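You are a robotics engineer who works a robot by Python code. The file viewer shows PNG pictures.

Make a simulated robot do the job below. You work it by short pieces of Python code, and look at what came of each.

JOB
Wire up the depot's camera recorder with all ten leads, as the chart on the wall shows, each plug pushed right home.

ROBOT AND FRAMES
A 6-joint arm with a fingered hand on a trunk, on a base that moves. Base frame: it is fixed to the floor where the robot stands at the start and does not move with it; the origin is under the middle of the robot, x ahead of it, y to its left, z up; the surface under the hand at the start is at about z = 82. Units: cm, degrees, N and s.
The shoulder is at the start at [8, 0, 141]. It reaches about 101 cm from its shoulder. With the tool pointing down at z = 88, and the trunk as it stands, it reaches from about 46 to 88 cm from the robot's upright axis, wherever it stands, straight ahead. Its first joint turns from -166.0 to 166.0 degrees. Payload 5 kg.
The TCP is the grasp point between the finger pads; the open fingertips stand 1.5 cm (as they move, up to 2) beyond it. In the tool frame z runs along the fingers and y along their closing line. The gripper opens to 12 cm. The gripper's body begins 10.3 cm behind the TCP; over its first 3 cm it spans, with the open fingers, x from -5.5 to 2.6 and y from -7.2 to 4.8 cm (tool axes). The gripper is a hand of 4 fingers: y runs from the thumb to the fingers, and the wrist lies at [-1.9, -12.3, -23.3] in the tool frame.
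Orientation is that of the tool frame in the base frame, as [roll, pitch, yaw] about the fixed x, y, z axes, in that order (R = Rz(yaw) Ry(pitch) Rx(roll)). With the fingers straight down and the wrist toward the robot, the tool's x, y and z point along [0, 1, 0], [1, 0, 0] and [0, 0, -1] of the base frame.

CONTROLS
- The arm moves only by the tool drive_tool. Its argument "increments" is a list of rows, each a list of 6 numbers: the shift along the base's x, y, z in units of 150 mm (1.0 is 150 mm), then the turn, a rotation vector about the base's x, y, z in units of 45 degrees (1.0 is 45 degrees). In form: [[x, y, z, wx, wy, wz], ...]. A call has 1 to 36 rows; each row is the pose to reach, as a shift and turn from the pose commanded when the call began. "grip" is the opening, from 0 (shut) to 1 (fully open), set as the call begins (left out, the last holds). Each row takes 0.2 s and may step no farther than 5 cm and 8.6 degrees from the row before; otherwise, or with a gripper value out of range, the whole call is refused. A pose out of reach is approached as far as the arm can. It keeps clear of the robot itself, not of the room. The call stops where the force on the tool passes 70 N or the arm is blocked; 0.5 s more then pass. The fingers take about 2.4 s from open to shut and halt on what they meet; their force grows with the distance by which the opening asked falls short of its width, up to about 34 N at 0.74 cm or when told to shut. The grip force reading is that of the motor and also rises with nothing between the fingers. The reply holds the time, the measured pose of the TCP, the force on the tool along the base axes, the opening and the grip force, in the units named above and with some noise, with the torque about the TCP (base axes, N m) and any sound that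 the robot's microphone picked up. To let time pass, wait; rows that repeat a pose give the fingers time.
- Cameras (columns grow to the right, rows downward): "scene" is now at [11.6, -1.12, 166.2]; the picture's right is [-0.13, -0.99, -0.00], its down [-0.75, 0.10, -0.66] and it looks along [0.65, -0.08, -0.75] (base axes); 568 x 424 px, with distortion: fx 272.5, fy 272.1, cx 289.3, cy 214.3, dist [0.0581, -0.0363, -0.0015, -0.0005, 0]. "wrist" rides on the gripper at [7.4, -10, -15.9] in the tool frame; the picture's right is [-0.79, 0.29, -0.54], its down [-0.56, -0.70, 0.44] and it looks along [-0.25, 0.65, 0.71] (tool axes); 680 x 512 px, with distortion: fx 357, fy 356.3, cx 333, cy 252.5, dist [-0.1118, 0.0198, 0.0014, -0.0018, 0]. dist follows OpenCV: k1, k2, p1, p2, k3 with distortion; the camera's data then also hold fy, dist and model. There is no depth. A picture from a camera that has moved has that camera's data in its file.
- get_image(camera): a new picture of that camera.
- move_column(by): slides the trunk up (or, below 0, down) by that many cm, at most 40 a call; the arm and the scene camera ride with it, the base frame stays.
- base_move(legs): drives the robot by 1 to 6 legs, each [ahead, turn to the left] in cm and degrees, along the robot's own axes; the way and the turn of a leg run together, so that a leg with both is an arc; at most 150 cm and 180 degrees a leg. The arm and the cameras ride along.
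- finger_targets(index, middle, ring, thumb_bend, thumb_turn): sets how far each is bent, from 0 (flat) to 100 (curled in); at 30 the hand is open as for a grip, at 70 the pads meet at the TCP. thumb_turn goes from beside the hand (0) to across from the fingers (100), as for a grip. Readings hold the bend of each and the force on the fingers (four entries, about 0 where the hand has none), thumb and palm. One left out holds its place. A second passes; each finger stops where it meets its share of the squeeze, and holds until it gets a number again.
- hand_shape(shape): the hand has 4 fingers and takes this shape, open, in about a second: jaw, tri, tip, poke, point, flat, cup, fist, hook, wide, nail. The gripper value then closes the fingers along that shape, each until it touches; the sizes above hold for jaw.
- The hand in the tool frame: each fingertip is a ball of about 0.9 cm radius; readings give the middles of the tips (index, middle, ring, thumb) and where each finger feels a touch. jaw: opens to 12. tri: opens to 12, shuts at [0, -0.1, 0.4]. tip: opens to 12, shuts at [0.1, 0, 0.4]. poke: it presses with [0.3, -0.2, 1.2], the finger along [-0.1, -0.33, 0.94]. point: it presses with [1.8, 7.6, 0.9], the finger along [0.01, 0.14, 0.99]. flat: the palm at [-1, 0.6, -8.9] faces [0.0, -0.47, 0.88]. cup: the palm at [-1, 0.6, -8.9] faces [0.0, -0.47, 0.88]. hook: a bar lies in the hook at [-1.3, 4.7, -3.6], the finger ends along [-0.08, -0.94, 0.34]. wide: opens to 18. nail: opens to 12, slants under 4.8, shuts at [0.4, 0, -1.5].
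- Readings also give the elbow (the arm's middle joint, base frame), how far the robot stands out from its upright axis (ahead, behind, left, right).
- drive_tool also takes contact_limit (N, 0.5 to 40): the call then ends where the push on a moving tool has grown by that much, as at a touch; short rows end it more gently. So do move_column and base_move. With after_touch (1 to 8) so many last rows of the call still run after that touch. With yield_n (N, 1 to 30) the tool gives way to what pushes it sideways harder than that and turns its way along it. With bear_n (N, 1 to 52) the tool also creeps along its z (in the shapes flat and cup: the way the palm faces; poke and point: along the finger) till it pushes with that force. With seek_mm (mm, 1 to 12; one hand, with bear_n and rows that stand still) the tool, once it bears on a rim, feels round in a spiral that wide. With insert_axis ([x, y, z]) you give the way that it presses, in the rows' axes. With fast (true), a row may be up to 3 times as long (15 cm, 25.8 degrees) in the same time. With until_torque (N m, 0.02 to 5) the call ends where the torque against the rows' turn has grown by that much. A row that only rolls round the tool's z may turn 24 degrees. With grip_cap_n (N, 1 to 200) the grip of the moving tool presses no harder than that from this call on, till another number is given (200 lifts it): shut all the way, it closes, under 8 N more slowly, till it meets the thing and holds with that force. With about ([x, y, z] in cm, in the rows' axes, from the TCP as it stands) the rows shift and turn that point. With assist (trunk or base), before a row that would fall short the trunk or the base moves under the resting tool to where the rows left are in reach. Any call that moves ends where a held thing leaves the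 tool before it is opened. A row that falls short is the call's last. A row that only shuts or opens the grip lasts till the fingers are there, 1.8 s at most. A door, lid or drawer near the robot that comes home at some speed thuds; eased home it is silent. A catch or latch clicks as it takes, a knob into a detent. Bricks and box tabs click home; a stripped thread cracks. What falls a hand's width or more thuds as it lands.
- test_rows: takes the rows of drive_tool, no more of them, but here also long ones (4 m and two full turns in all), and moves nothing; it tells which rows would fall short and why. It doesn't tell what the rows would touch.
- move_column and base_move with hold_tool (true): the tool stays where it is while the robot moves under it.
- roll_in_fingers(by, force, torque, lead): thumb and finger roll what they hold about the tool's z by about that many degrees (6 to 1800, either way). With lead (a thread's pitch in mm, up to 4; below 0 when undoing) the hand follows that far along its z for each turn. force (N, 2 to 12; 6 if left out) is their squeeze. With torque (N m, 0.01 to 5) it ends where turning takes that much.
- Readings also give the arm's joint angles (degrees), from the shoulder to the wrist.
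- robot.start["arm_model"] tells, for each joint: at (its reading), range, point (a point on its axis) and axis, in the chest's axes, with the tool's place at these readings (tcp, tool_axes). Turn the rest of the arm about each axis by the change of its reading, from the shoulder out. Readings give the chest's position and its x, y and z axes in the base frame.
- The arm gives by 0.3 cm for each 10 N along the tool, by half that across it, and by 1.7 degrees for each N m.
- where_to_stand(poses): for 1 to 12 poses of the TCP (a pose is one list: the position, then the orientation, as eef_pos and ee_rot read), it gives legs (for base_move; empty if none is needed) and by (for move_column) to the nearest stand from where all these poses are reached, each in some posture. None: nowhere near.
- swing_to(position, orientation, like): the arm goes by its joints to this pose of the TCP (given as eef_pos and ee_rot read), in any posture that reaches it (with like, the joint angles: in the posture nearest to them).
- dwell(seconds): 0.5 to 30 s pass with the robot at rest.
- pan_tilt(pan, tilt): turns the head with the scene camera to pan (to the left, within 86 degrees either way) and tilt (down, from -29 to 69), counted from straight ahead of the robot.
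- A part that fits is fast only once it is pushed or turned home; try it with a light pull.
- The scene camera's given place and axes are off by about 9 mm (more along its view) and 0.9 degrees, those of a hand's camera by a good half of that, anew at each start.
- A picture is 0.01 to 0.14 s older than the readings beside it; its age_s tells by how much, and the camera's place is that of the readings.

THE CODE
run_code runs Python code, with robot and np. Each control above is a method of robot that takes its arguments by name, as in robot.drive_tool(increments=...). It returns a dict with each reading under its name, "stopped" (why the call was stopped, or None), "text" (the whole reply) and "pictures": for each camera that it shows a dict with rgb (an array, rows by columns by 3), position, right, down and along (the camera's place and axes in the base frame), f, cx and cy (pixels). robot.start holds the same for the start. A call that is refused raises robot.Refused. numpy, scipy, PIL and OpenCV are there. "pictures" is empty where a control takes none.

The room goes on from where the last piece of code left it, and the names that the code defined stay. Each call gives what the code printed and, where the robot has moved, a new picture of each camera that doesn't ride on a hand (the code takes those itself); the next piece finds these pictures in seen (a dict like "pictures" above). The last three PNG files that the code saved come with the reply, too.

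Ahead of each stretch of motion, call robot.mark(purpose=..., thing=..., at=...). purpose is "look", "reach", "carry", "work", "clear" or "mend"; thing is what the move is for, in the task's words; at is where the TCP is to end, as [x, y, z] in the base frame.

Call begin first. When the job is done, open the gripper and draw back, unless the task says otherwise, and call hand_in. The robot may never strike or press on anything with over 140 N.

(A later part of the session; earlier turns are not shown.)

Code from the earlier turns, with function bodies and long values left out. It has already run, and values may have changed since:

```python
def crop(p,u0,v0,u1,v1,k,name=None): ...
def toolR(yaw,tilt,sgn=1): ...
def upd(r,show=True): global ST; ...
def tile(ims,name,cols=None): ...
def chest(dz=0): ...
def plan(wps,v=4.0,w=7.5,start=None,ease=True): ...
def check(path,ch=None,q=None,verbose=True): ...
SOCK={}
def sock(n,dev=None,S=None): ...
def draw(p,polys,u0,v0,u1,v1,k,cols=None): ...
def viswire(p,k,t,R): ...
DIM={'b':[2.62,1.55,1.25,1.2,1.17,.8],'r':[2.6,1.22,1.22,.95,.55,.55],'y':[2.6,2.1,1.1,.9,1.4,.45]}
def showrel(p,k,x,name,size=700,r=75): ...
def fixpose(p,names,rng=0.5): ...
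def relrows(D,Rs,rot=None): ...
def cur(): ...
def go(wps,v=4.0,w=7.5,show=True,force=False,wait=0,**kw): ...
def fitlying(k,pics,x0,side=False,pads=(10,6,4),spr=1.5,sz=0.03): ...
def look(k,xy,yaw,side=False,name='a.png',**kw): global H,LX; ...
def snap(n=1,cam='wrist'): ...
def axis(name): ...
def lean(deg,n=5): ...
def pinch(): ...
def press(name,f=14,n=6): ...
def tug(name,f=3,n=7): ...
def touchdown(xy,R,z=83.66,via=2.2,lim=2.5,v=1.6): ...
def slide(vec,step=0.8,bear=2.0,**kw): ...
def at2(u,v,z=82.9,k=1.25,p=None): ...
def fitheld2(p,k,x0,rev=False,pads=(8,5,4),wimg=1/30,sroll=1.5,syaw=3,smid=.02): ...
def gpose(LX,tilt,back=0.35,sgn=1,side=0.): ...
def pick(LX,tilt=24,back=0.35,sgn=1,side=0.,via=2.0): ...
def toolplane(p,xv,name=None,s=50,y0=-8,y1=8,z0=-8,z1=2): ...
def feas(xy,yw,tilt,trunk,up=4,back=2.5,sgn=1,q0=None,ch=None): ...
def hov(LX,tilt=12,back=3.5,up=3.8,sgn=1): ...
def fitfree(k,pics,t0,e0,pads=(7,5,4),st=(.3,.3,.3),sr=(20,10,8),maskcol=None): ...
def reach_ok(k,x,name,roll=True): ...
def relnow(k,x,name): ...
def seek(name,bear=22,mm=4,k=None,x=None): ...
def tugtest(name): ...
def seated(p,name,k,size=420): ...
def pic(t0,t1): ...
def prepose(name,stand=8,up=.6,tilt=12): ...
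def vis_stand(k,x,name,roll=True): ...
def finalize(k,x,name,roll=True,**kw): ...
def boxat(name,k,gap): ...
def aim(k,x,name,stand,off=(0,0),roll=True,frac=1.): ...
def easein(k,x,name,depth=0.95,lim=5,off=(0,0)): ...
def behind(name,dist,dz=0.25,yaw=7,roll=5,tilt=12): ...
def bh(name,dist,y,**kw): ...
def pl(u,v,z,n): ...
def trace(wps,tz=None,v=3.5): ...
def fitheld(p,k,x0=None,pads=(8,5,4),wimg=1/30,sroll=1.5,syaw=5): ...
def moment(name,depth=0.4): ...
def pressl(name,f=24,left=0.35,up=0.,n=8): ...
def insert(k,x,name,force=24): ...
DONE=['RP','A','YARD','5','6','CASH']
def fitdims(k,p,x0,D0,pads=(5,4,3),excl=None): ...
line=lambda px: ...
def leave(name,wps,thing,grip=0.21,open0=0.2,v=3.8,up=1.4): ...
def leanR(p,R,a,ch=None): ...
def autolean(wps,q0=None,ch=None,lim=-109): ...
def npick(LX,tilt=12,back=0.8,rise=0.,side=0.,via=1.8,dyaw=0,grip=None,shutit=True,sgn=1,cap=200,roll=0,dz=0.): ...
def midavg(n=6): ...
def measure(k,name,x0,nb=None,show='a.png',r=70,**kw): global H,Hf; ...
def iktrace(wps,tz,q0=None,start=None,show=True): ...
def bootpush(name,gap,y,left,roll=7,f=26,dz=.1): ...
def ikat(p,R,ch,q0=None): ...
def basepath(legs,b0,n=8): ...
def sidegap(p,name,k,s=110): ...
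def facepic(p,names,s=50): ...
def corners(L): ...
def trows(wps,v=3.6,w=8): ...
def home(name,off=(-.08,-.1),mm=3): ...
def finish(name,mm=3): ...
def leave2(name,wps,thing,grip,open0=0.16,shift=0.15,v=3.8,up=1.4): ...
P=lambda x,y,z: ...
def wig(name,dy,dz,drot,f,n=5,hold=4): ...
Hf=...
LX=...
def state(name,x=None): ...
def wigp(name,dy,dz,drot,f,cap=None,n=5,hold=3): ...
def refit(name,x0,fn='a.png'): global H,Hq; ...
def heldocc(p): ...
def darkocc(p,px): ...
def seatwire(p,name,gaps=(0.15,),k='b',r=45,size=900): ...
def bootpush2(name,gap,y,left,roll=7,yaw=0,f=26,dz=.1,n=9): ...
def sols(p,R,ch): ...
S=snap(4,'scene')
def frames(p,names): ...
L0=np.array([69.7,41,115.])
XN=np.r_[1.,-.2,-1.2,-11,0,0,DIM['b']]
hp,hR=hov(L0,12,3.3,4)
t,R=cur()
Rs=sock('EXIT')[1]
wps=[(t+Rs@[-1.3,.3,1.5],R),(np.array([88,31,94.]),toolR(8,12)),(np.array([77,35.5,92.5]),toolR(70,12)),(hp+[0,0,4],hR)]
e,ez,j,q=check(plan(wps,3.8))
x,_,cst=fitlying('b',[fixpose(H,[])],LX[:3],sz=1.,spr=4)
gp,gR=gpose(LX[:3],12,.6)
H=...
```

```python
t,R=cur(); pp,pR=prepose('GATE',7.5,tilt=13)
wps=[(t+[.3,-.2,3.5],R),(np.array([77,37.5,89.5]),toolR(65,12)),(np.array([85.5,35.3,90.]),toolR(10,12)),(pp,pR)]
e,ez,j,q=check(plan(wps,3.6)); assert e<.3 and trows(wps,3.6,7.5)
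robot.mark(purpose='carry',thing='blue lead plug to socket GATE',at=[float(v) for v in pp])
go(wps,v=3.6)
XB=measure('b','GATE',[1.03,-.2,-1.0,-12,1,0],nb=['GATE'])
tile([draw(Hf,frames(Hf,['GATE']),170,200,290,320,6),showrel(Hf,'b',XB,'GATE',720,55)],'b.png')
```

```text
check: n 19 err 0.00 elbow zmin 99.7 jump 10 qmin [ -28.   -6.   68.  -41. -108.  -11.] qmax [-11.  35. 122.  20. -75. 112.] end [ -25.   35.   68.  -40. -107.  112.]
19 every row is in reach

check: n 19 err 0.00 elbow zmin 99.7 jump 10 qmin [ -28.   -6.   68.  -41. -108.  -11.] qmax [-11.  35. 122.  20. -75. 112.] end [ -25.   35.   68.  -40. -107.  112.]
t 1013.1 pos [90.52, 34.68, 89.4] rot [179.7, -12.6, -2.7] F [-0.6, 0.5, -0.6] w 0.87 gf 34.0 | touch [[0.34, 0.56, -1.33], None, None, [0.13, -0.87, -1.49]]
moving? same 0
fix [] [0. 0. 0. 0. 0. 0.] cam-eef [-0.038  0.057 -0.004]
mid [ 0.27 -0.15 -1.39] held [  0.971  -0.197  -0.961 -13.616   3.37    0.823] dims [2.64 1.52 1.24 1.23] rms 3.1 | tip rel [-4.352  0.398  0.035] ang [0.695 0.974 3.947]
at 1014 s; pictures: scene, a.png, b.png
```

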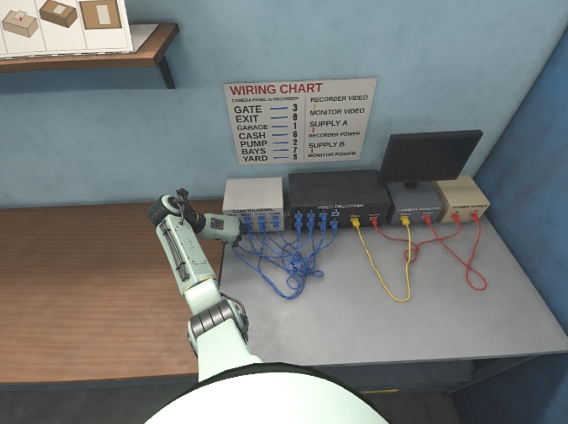

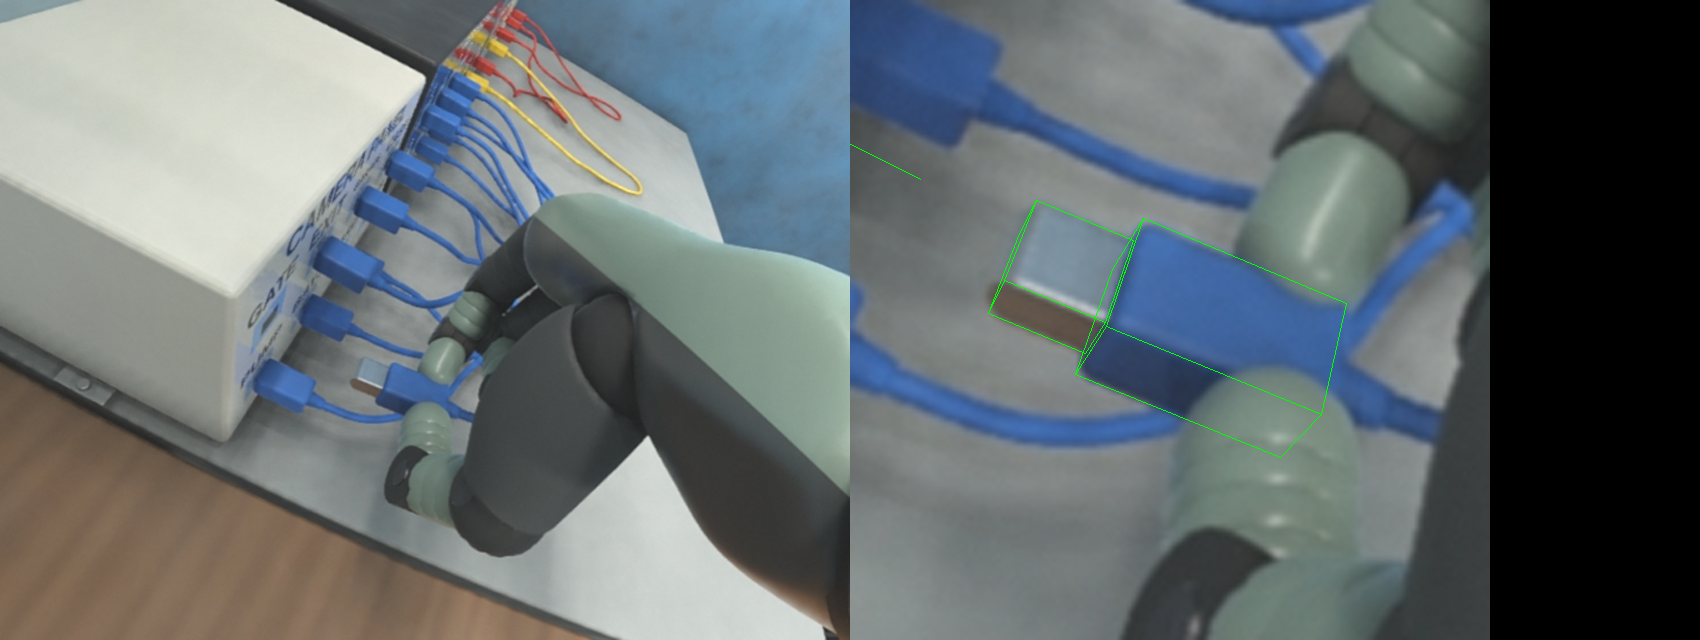

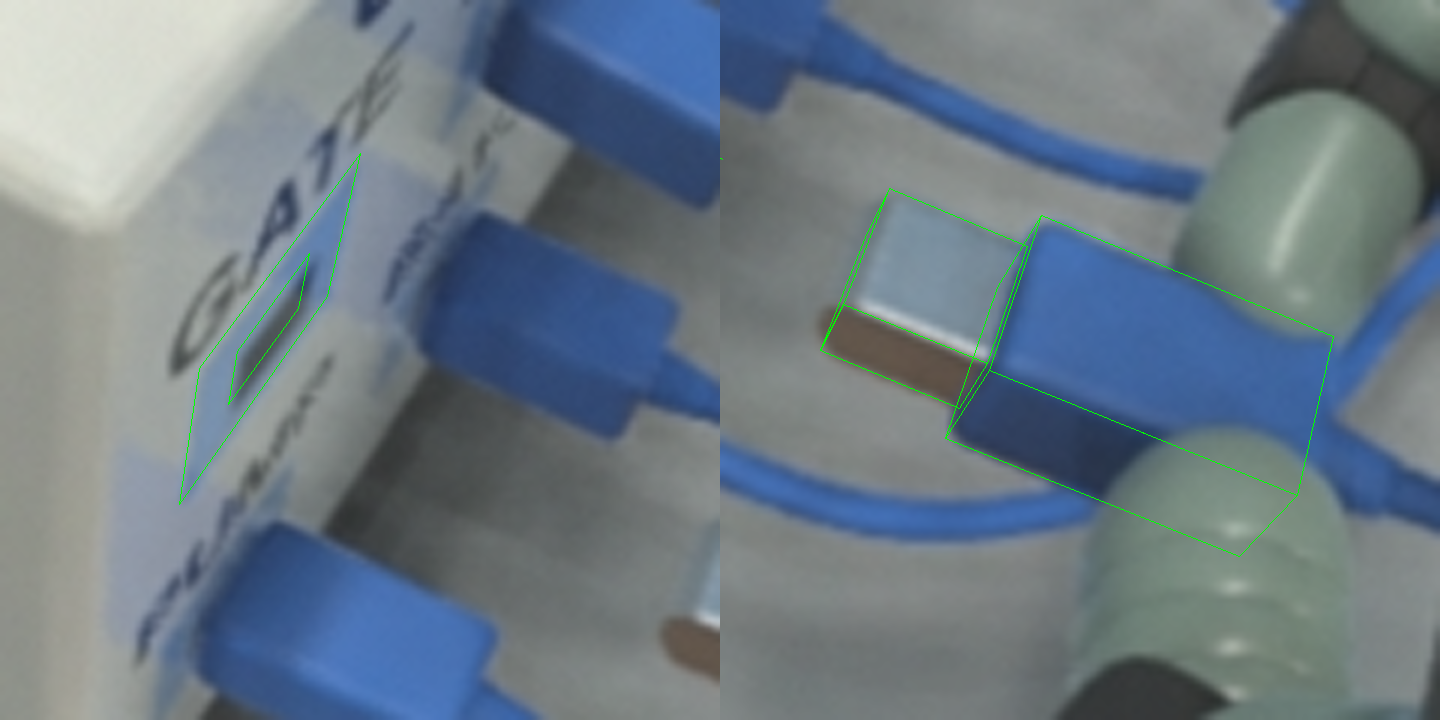

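```python
DRES=[-1,0,0]
ok=home('GATE',off=(-.05,-.07)); print(ok); state('GATE')
H=snap(); Hq=fixpose(H,[]); tile([crop(H,0,0,680,512,1.25),seatwire(Hq,'GATE',size=640)],'b.png')
```

```text
deep reach [-23.  48.  42. -40. -99. 121.] 0.00
t 1017.2 pos [95.25, 34.19, 89.21] rot [178.1, -13.9, -6.2] F [2.4, 1.0, 0.7] w 0.89 gf 33.9 | touch [[0.27, 0.59, -1.35], None, None, [0.26, -1.01, -1.38]] | STOP stopped in row 13: the force on the tool changed by as much as was asked; the commanded po
now [ 0.468  0.016 -0.123] [-0.04, 0.04, 0.02]
[29.3, 0.0, 0.0, 0.1, 29.7, 0.1] [[0.49, 1.18, -1.53], [-1.19, -0.21, -6.92], [-3.41, -0.5, -7.7], [0.47, -1.57, -1.69]]
moving? same 2
fix [] [0. 0. 0. 0. 0. 0.] cam-eef [ 0.116  0.096 -0.076]
t 1022.5 pos [96.49, 34.12, 89.24] rot [177.9, -15.5, -8.7] F [-7.7, 0.6, 3.4] w 0.9 gf 33.5 | mean force [-9.2, 1.34, -0.38] | touch [[0.22, 0.73, -1.1], None, None, [0.17, -0.89, -1.4]] | heard snap | the tool went since the first touch [1.03, -0.03, 0.07] | STOP stopped in row 4: it sank and bears again, or is held from two sides; the commanded pose i
[ 1.638 -0.107  0.034] (array([-7.722,  0.149,  3.4  ]), array([0.005, 0.013, 0.085])) [31.4, 0.0, 0.0, 0.1, 31.0, 0.0] [[0.48, 1.29, -1.48], [-1.19, -0.21, -6.92], [-3.41, -0.5, -7.7], [-0.03, -1.61, -1.84]]
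t 1024.3 pos [96.25, 34.29, 89.24] rot [178.0, -15.3, -8.7] F [4.3, 1.3, 1.1] w 0.87 gf 34.1 | mean force [2.23, 0.69, 1.89] | touch [[0.19, 0.7, -1.23], None, None, [0.13, -0.85, -1.4]]
tug: moved -0.24 force 4.2
held True
True
F [4.2 1.5 1.1] M [-0.042 -0.029  0.028] ff 28.9 30.5 idx/thumb/knuckle [[-1.9, -1.25, 0.45], [-2.08, 1.62, 0.46], [-2.31, -3.58, 0.82]] hand [-1.9 -3.3 -5.8]
moving? same 1
fix [] [0. 0. 0. 0. 0. 0.] cam-eef [ 0.029 -0.025  0.071]
at 1024 s; pictures: scene, a.png, b.png
```

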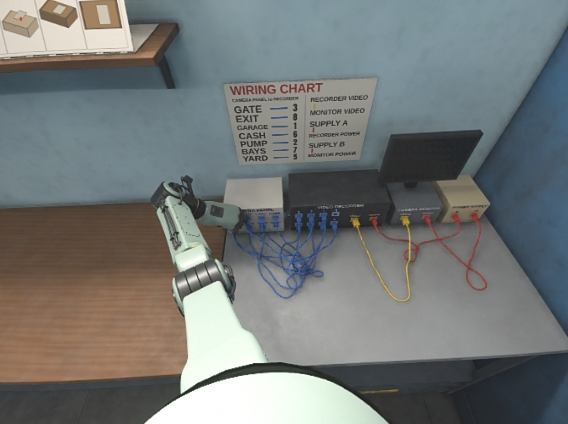

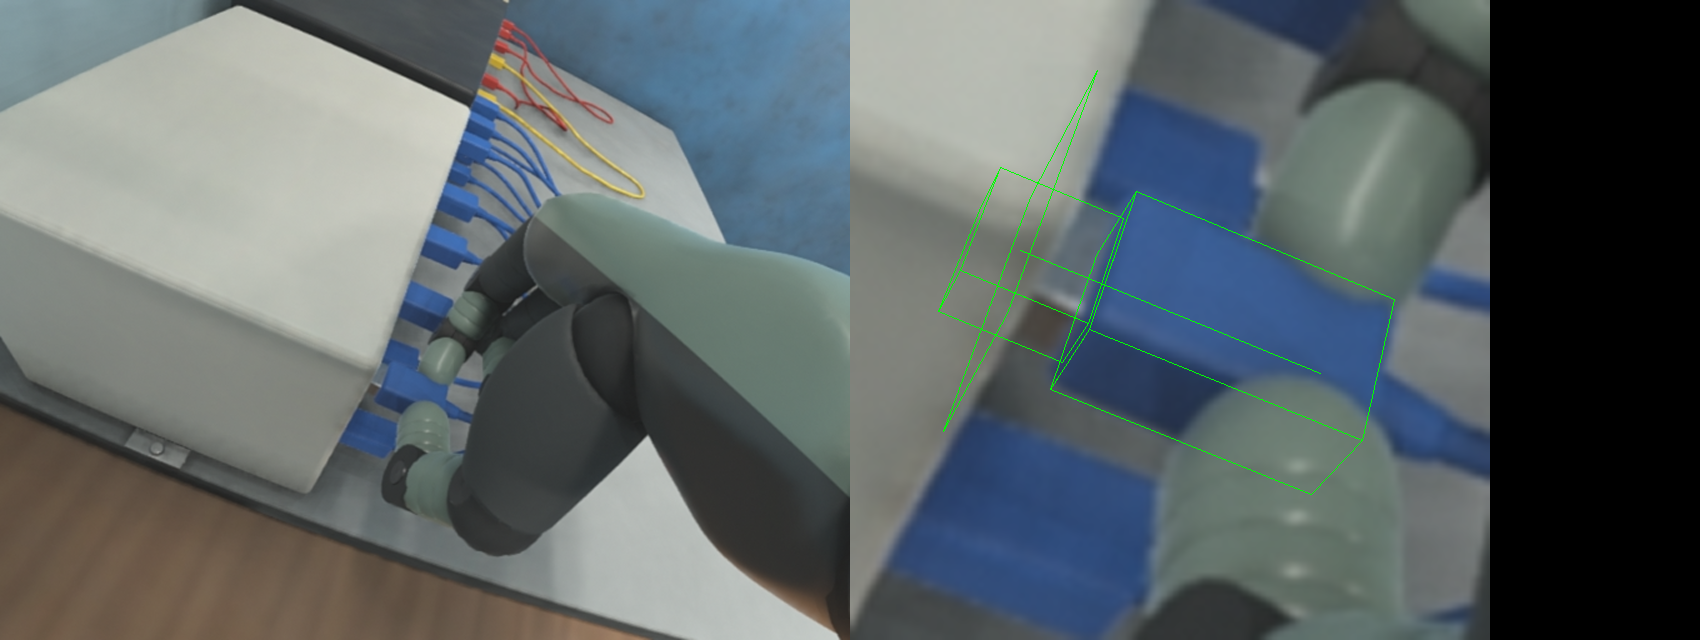

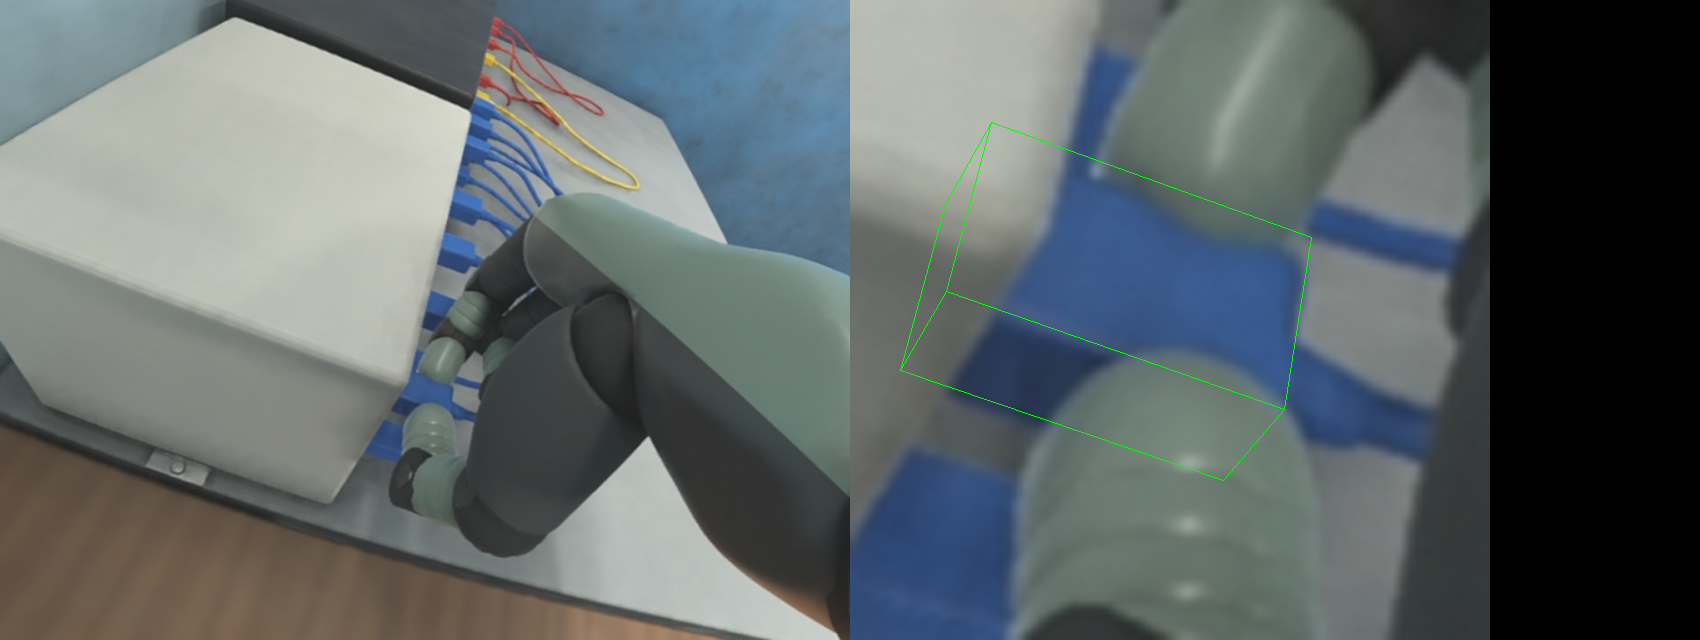

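```python
DRES=[0,0,0]; t,R=cur(); Rs=sock('GATE')[1]
wps=[(t+Rs@[-1.3,.4,1.3],R),(np.array([90.6,36.,91.5]),toolR(-3.3,13))]
e,ez,j,q=check(plan(wps,3.)); assert e<.3
robot.mark(purpose='clear',thing='plug in socket GATE',at=[float(v) for v in wps[-1][0]])
upd(robot.drive_tool(increments=relrows([[0,0,0],[0,.25,.15]],Rs),grip=0.15)); state('GATE')
go(wps,v=3.)
H=snap(6); Hq=fixpose(H,[]); HS1=Hq
crop(H,160,0,520,380,4,'a.png')
tile([seated(Hq,n,'b',240) for n in ('GATE','EXIT','GARAGE','CASH','PUMP','BAYS','YARD')],'b.png')
```

```text
check: n 4 err 0.00 elbow zmin 108.7 jump 10 qmin [ -26.   36.   48.  -41. -110.  111.] qmax [ -24.   46.   69.  -41. -102.  123.] end [ -26.   36.   69.  -41. -110.  111.]
t 1026.0 pos [96.26, 34.62, 89.35] rot [178.0, -15.0, -8.8] F [0.6, 0.8, 0.7] w 1.85 gf 0.0 | touch [[0.24, 4.73, -1.57], None, None, None]
F [0.6 0.8 0.7] M [ 0.002 -0.011  0.01 ] ff 1.1 0.0 idx/thumb/knuckle [[-2.06, -1.6, 0.46], [-2.05, 2.19, 0.36], [-2.36, -3.36, 0.83]] hand [-1.9 -3.  -5.9]
check: n 4 err 0.01 elbow zmin 108.7 jump 10 qmin [ -26.   36.   47.  -41. -110.  111.] qmax [ -24.   46.   69.  -41. -102.  123.] end [ -26.   36.   69.  -41. -110.  111.]
t 1027.3 pos [90.6, 35.96, 91.37] rot [-179.8, -13.2, -3.2] F [0.1, -0.1, -0.3] w 1.85 gf 0.1
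fix [] [0. 0. 0. 0. 0. 0.] cam-eef [-0.065 -0.004  0.063]
GATE gap 0.15 [ 0.034 -0.03  -0.913 -1.638  0.08 ]
EXIT gap 0.32 [ 0.015 -0.015 -0.16   1.106  0.303]
GARAGE gap 0.19 [ 0.014 -0.022  0.292  0.341  0.505]
CASH gap 0.39 [-0.     0.001 -1.518  1.029  0.44 ]
PUMP gap 0.11 [ 0.03  -0.019 -1.068  0.712 -0.895]
BAYS gap 0.25 [ 0.033 -0.025 -1.428  1.237  0.843]
YARD gap -0.30 [ 0.04  -0.036 -1.345 -0.825 -1.888]
at 1027 s; pictures: scene, a.png, b.png
```

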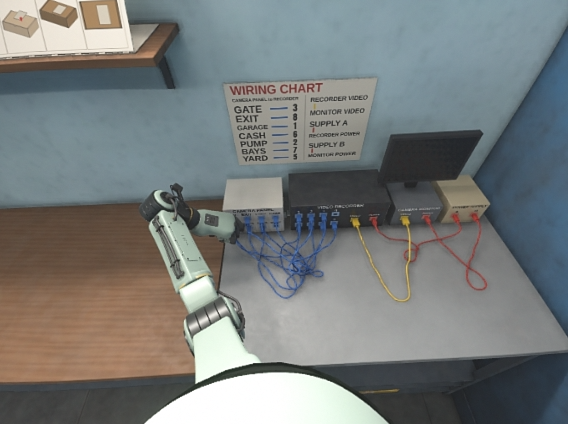

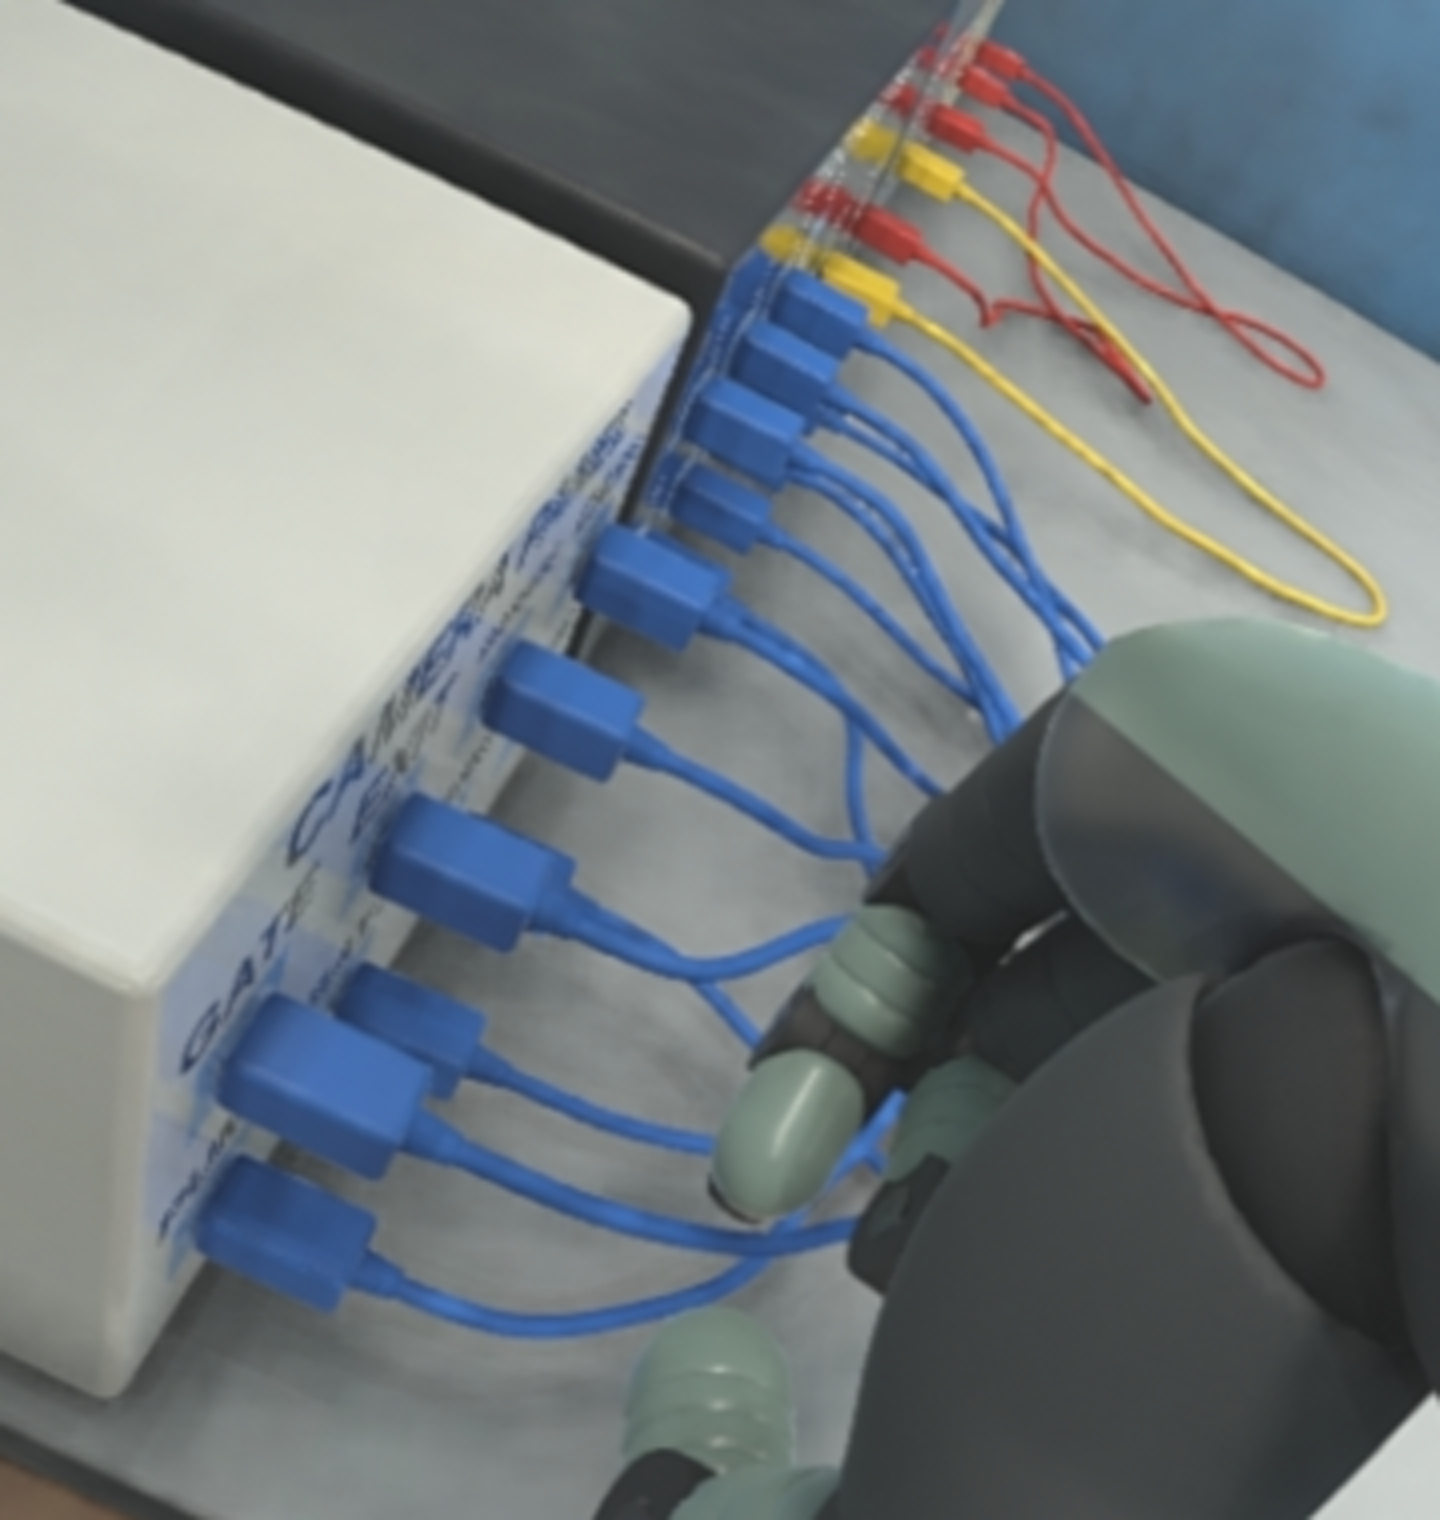

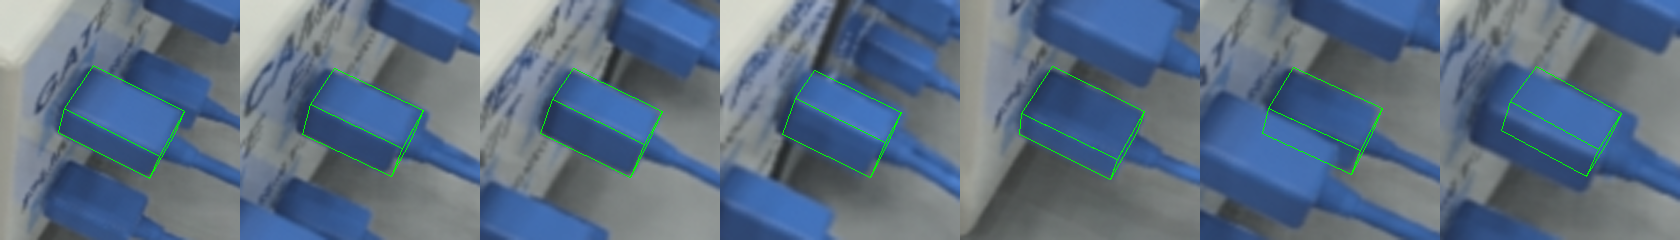

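```python
def allwires(p,names,g=.15):
    W=[]
    for n in names:
        k=SOCK[n][3]; c,Rs=sock(n); W+=viswire(p,k,c-Rs[:,0]*(g+DIM[k][0]/2),Rs)[:3]
    return W
draw(Hq,allwires(Hq,['GATE','EXIT','GARAGE','PUMP','BAYS','YARD']),195,150,345,335,7).save('a.png')
draw(Hq,allwires(Hq,['CASH','1','2','3','6','RV','RP','MV','MP','A','B']),290,0,430,170,8).save('b.png')
```

```text
at 1027 s; pictures: a.png, b.png
```

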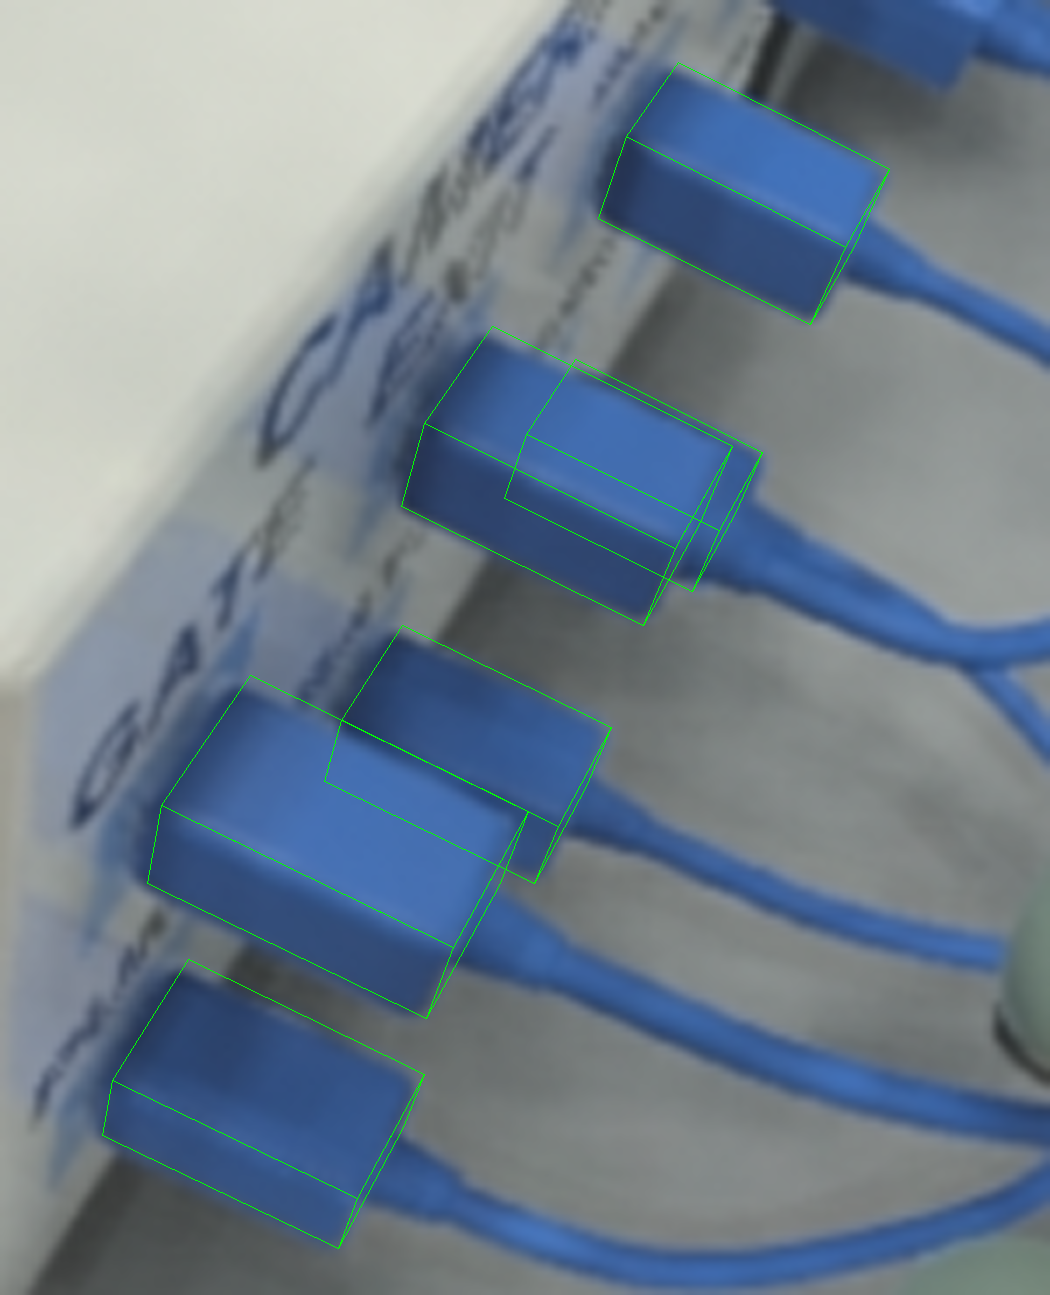

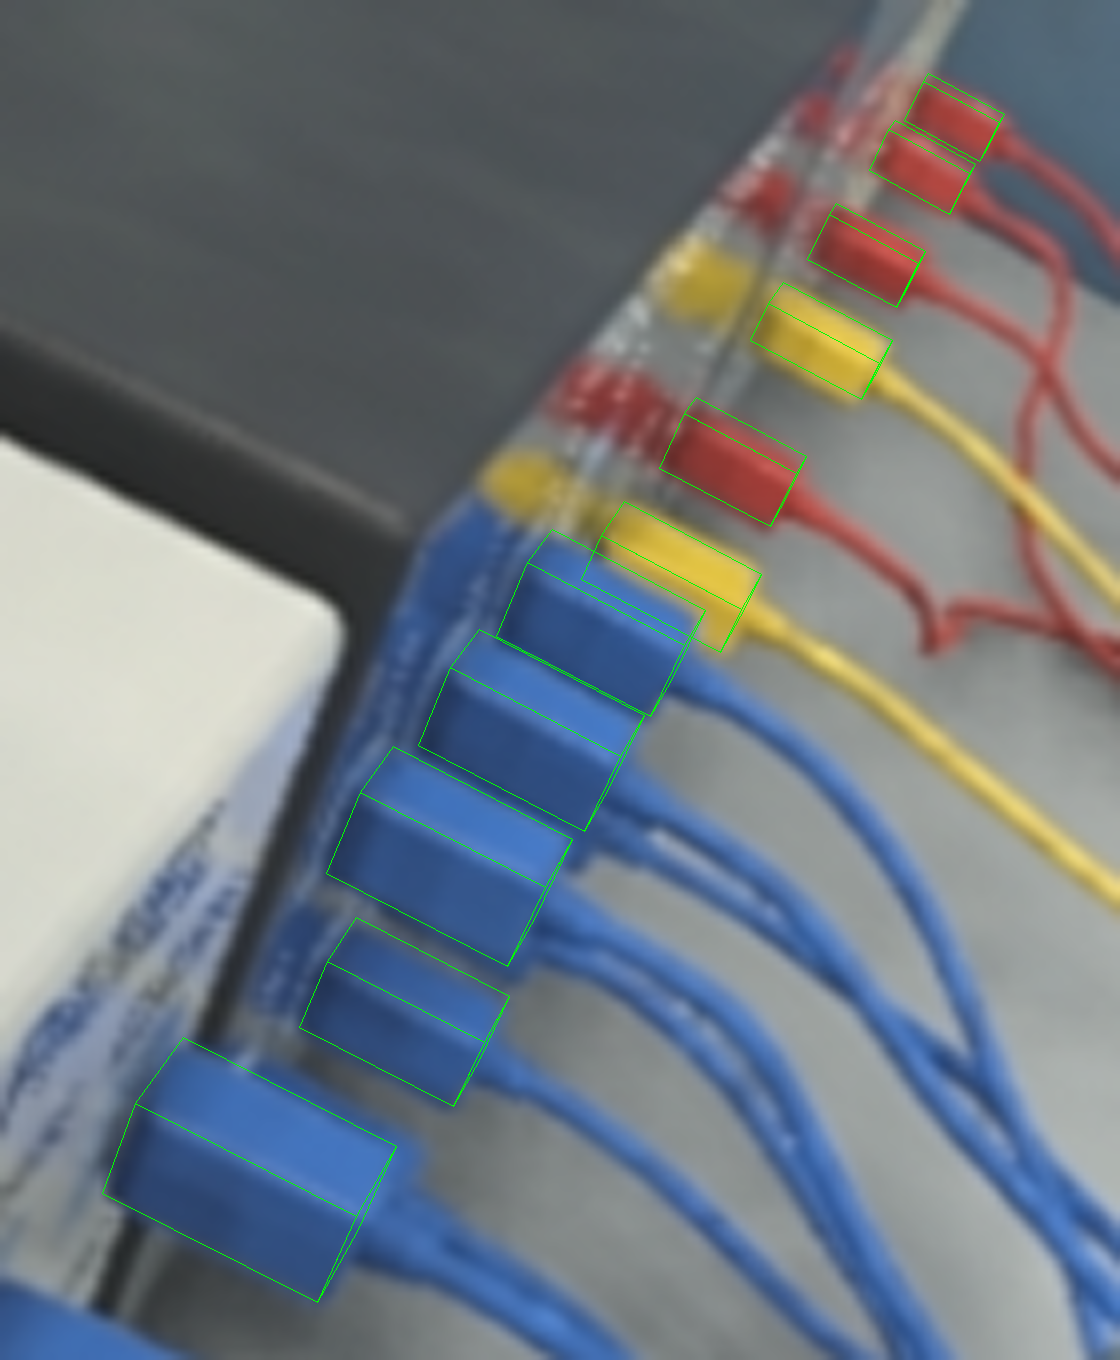

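```python
tile([draw(Hq,allwires(Hq,['5','7','8']),300,65,390,170,9),crop(Hq,300,65,390,170,9)],'b.png')
wps=[(np.array([83,34.5,96.]),toolR(5,12)),(np.array([70,28,104.]),toolR(45,8))]
e,ez,j,q=check(plan(wps,3.6)); assert e<.3 and trows(wps,3.6,7.5)
robot.mark(purpose='clear',thing='wired recorder and camera panel',at=[float(v) for v in wps[-1][0]])
go(wps,v=3.6,grip=1.0)
H=snap(4); crop(H,0,0,680,512,2,'a.png')
S=snap(8,'scene'); crop(S,200,60,520,330,5,'s.png')
```

```text
check: n 9 err 3.29 elbow zmin 99.6 jump 11 qmin [ -28.    8.   75.  -46. -115.   43.] qmax [ -22.   33.  141.  -37. -112.  108.] end [ -22.    8.  141.  -37. -115.   43.]
Traceback (most recent call last):
  File "code323", line 3, in <module>
    e,ez,j,q=check(plan(wps,3.6)); assert e<.3 and trows(wps,3.6,7.5)
                                          ^^^^^^^^^^^^^^^^^^^^^^^^^^^
AssertionError
at 1027 s; pictures: b.png
```

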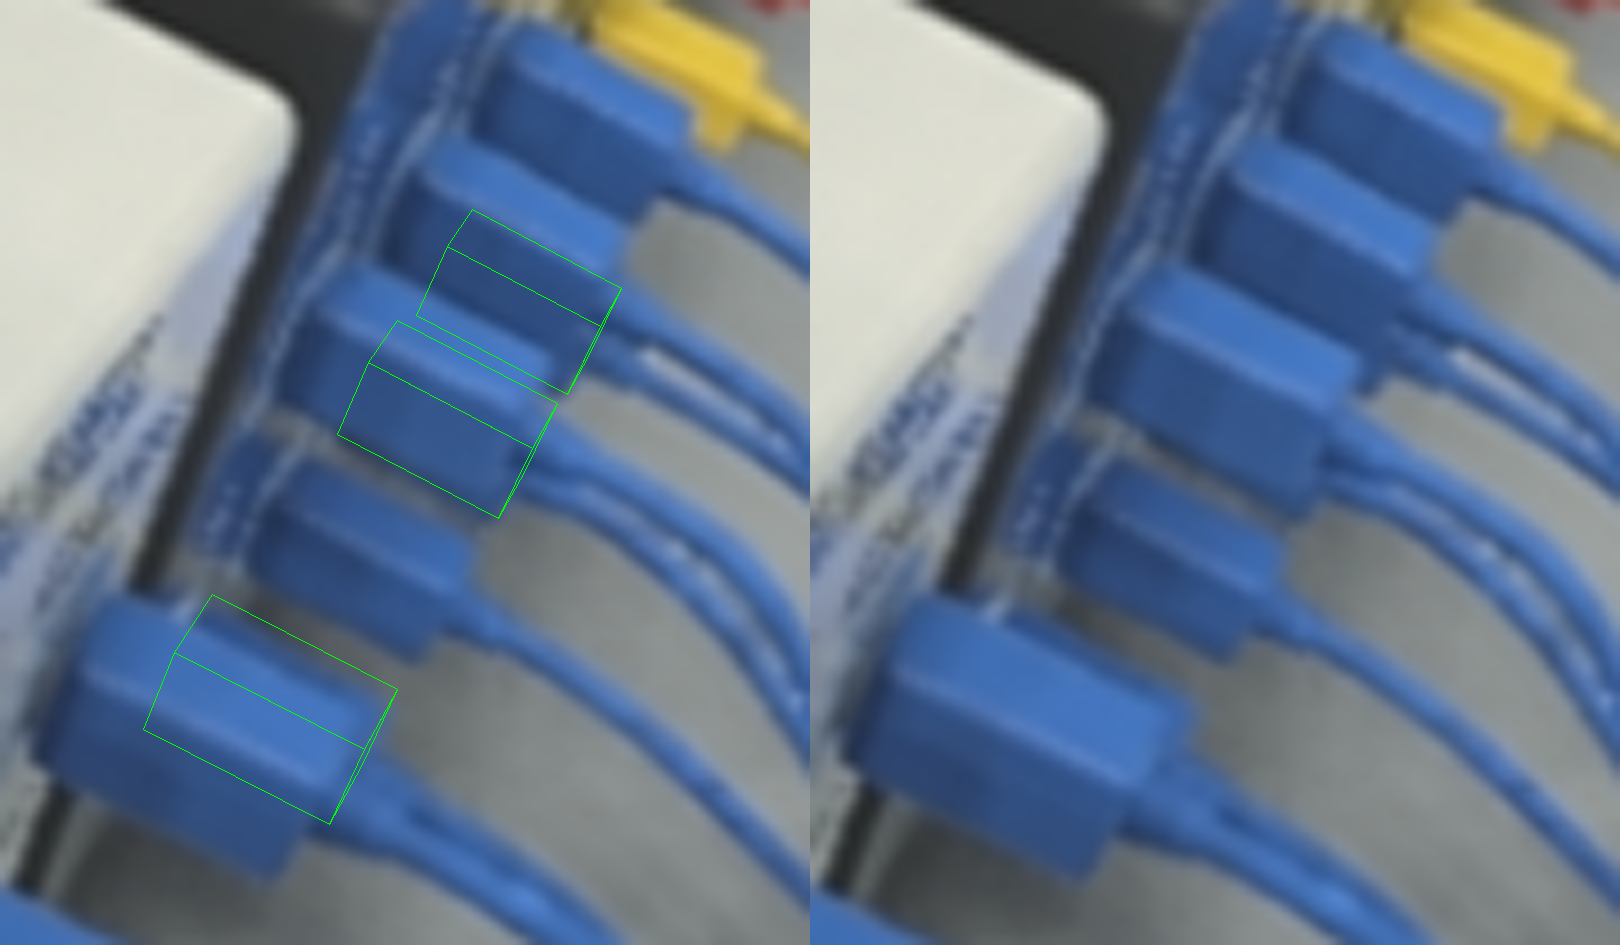

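```python
wps=[(np.array([84,35,93.5]),toolR(15,12)),(np.array([72,32,94.5]),toolR(70,8))]
e,ez,j,q=check(plan(wps,3.2,6)); assert e<.3 and trows(wps,3.2,6)
robot.mark(purpose='clear',thing='wired recorder and camera panel',at=[72.,32.,104.5])
go(wps,v=3.2,w=6,grip=1.0)
H0=snap(4)
upd(robot.move_column(by=10.))
H=snap(4); crop(H,0,0,680,512,2,'a.png'); crop(H0,0,0,680,512,2,'b.png')
S=snap(8,'scene'); crop(S,200,80,520,330,5,'s.png')
```

```text
check: n 14 err 0.00 elbow zmin 99.7 jump 9 qmin [ -27.   -2.   75.  -42. -111.   34.] qmax [-18.  33. 132. -17. -95. 108.] end [-18.  -2. 132. -17. -95.  34.]
14 every row is in reach

check: n 14 err 0.00 elbow zmin 99.7 jump 9 qmin [ -27.   -2.   75.  -42. -111.   34.] qmax [-18.  33. 132. -17. -95. 108.] end [-18.  -2. 132. -17. -95.  34.]
t 1030.5 pos [71.99, 32.02, 94.64] rot [179.7, -7.9, 69.9] F [0.2, 0.0, 0.5] w 11.98 gf 0.1
t 1032.2 pos [72.01, 31.95, 104.6] rot [179.7, -7.8, 69.9] F [0.3, 0.1, 0.1] w 11.98 gf 0.0
at 1032 s; pictures: scene, a.png, b.png, s.png
```

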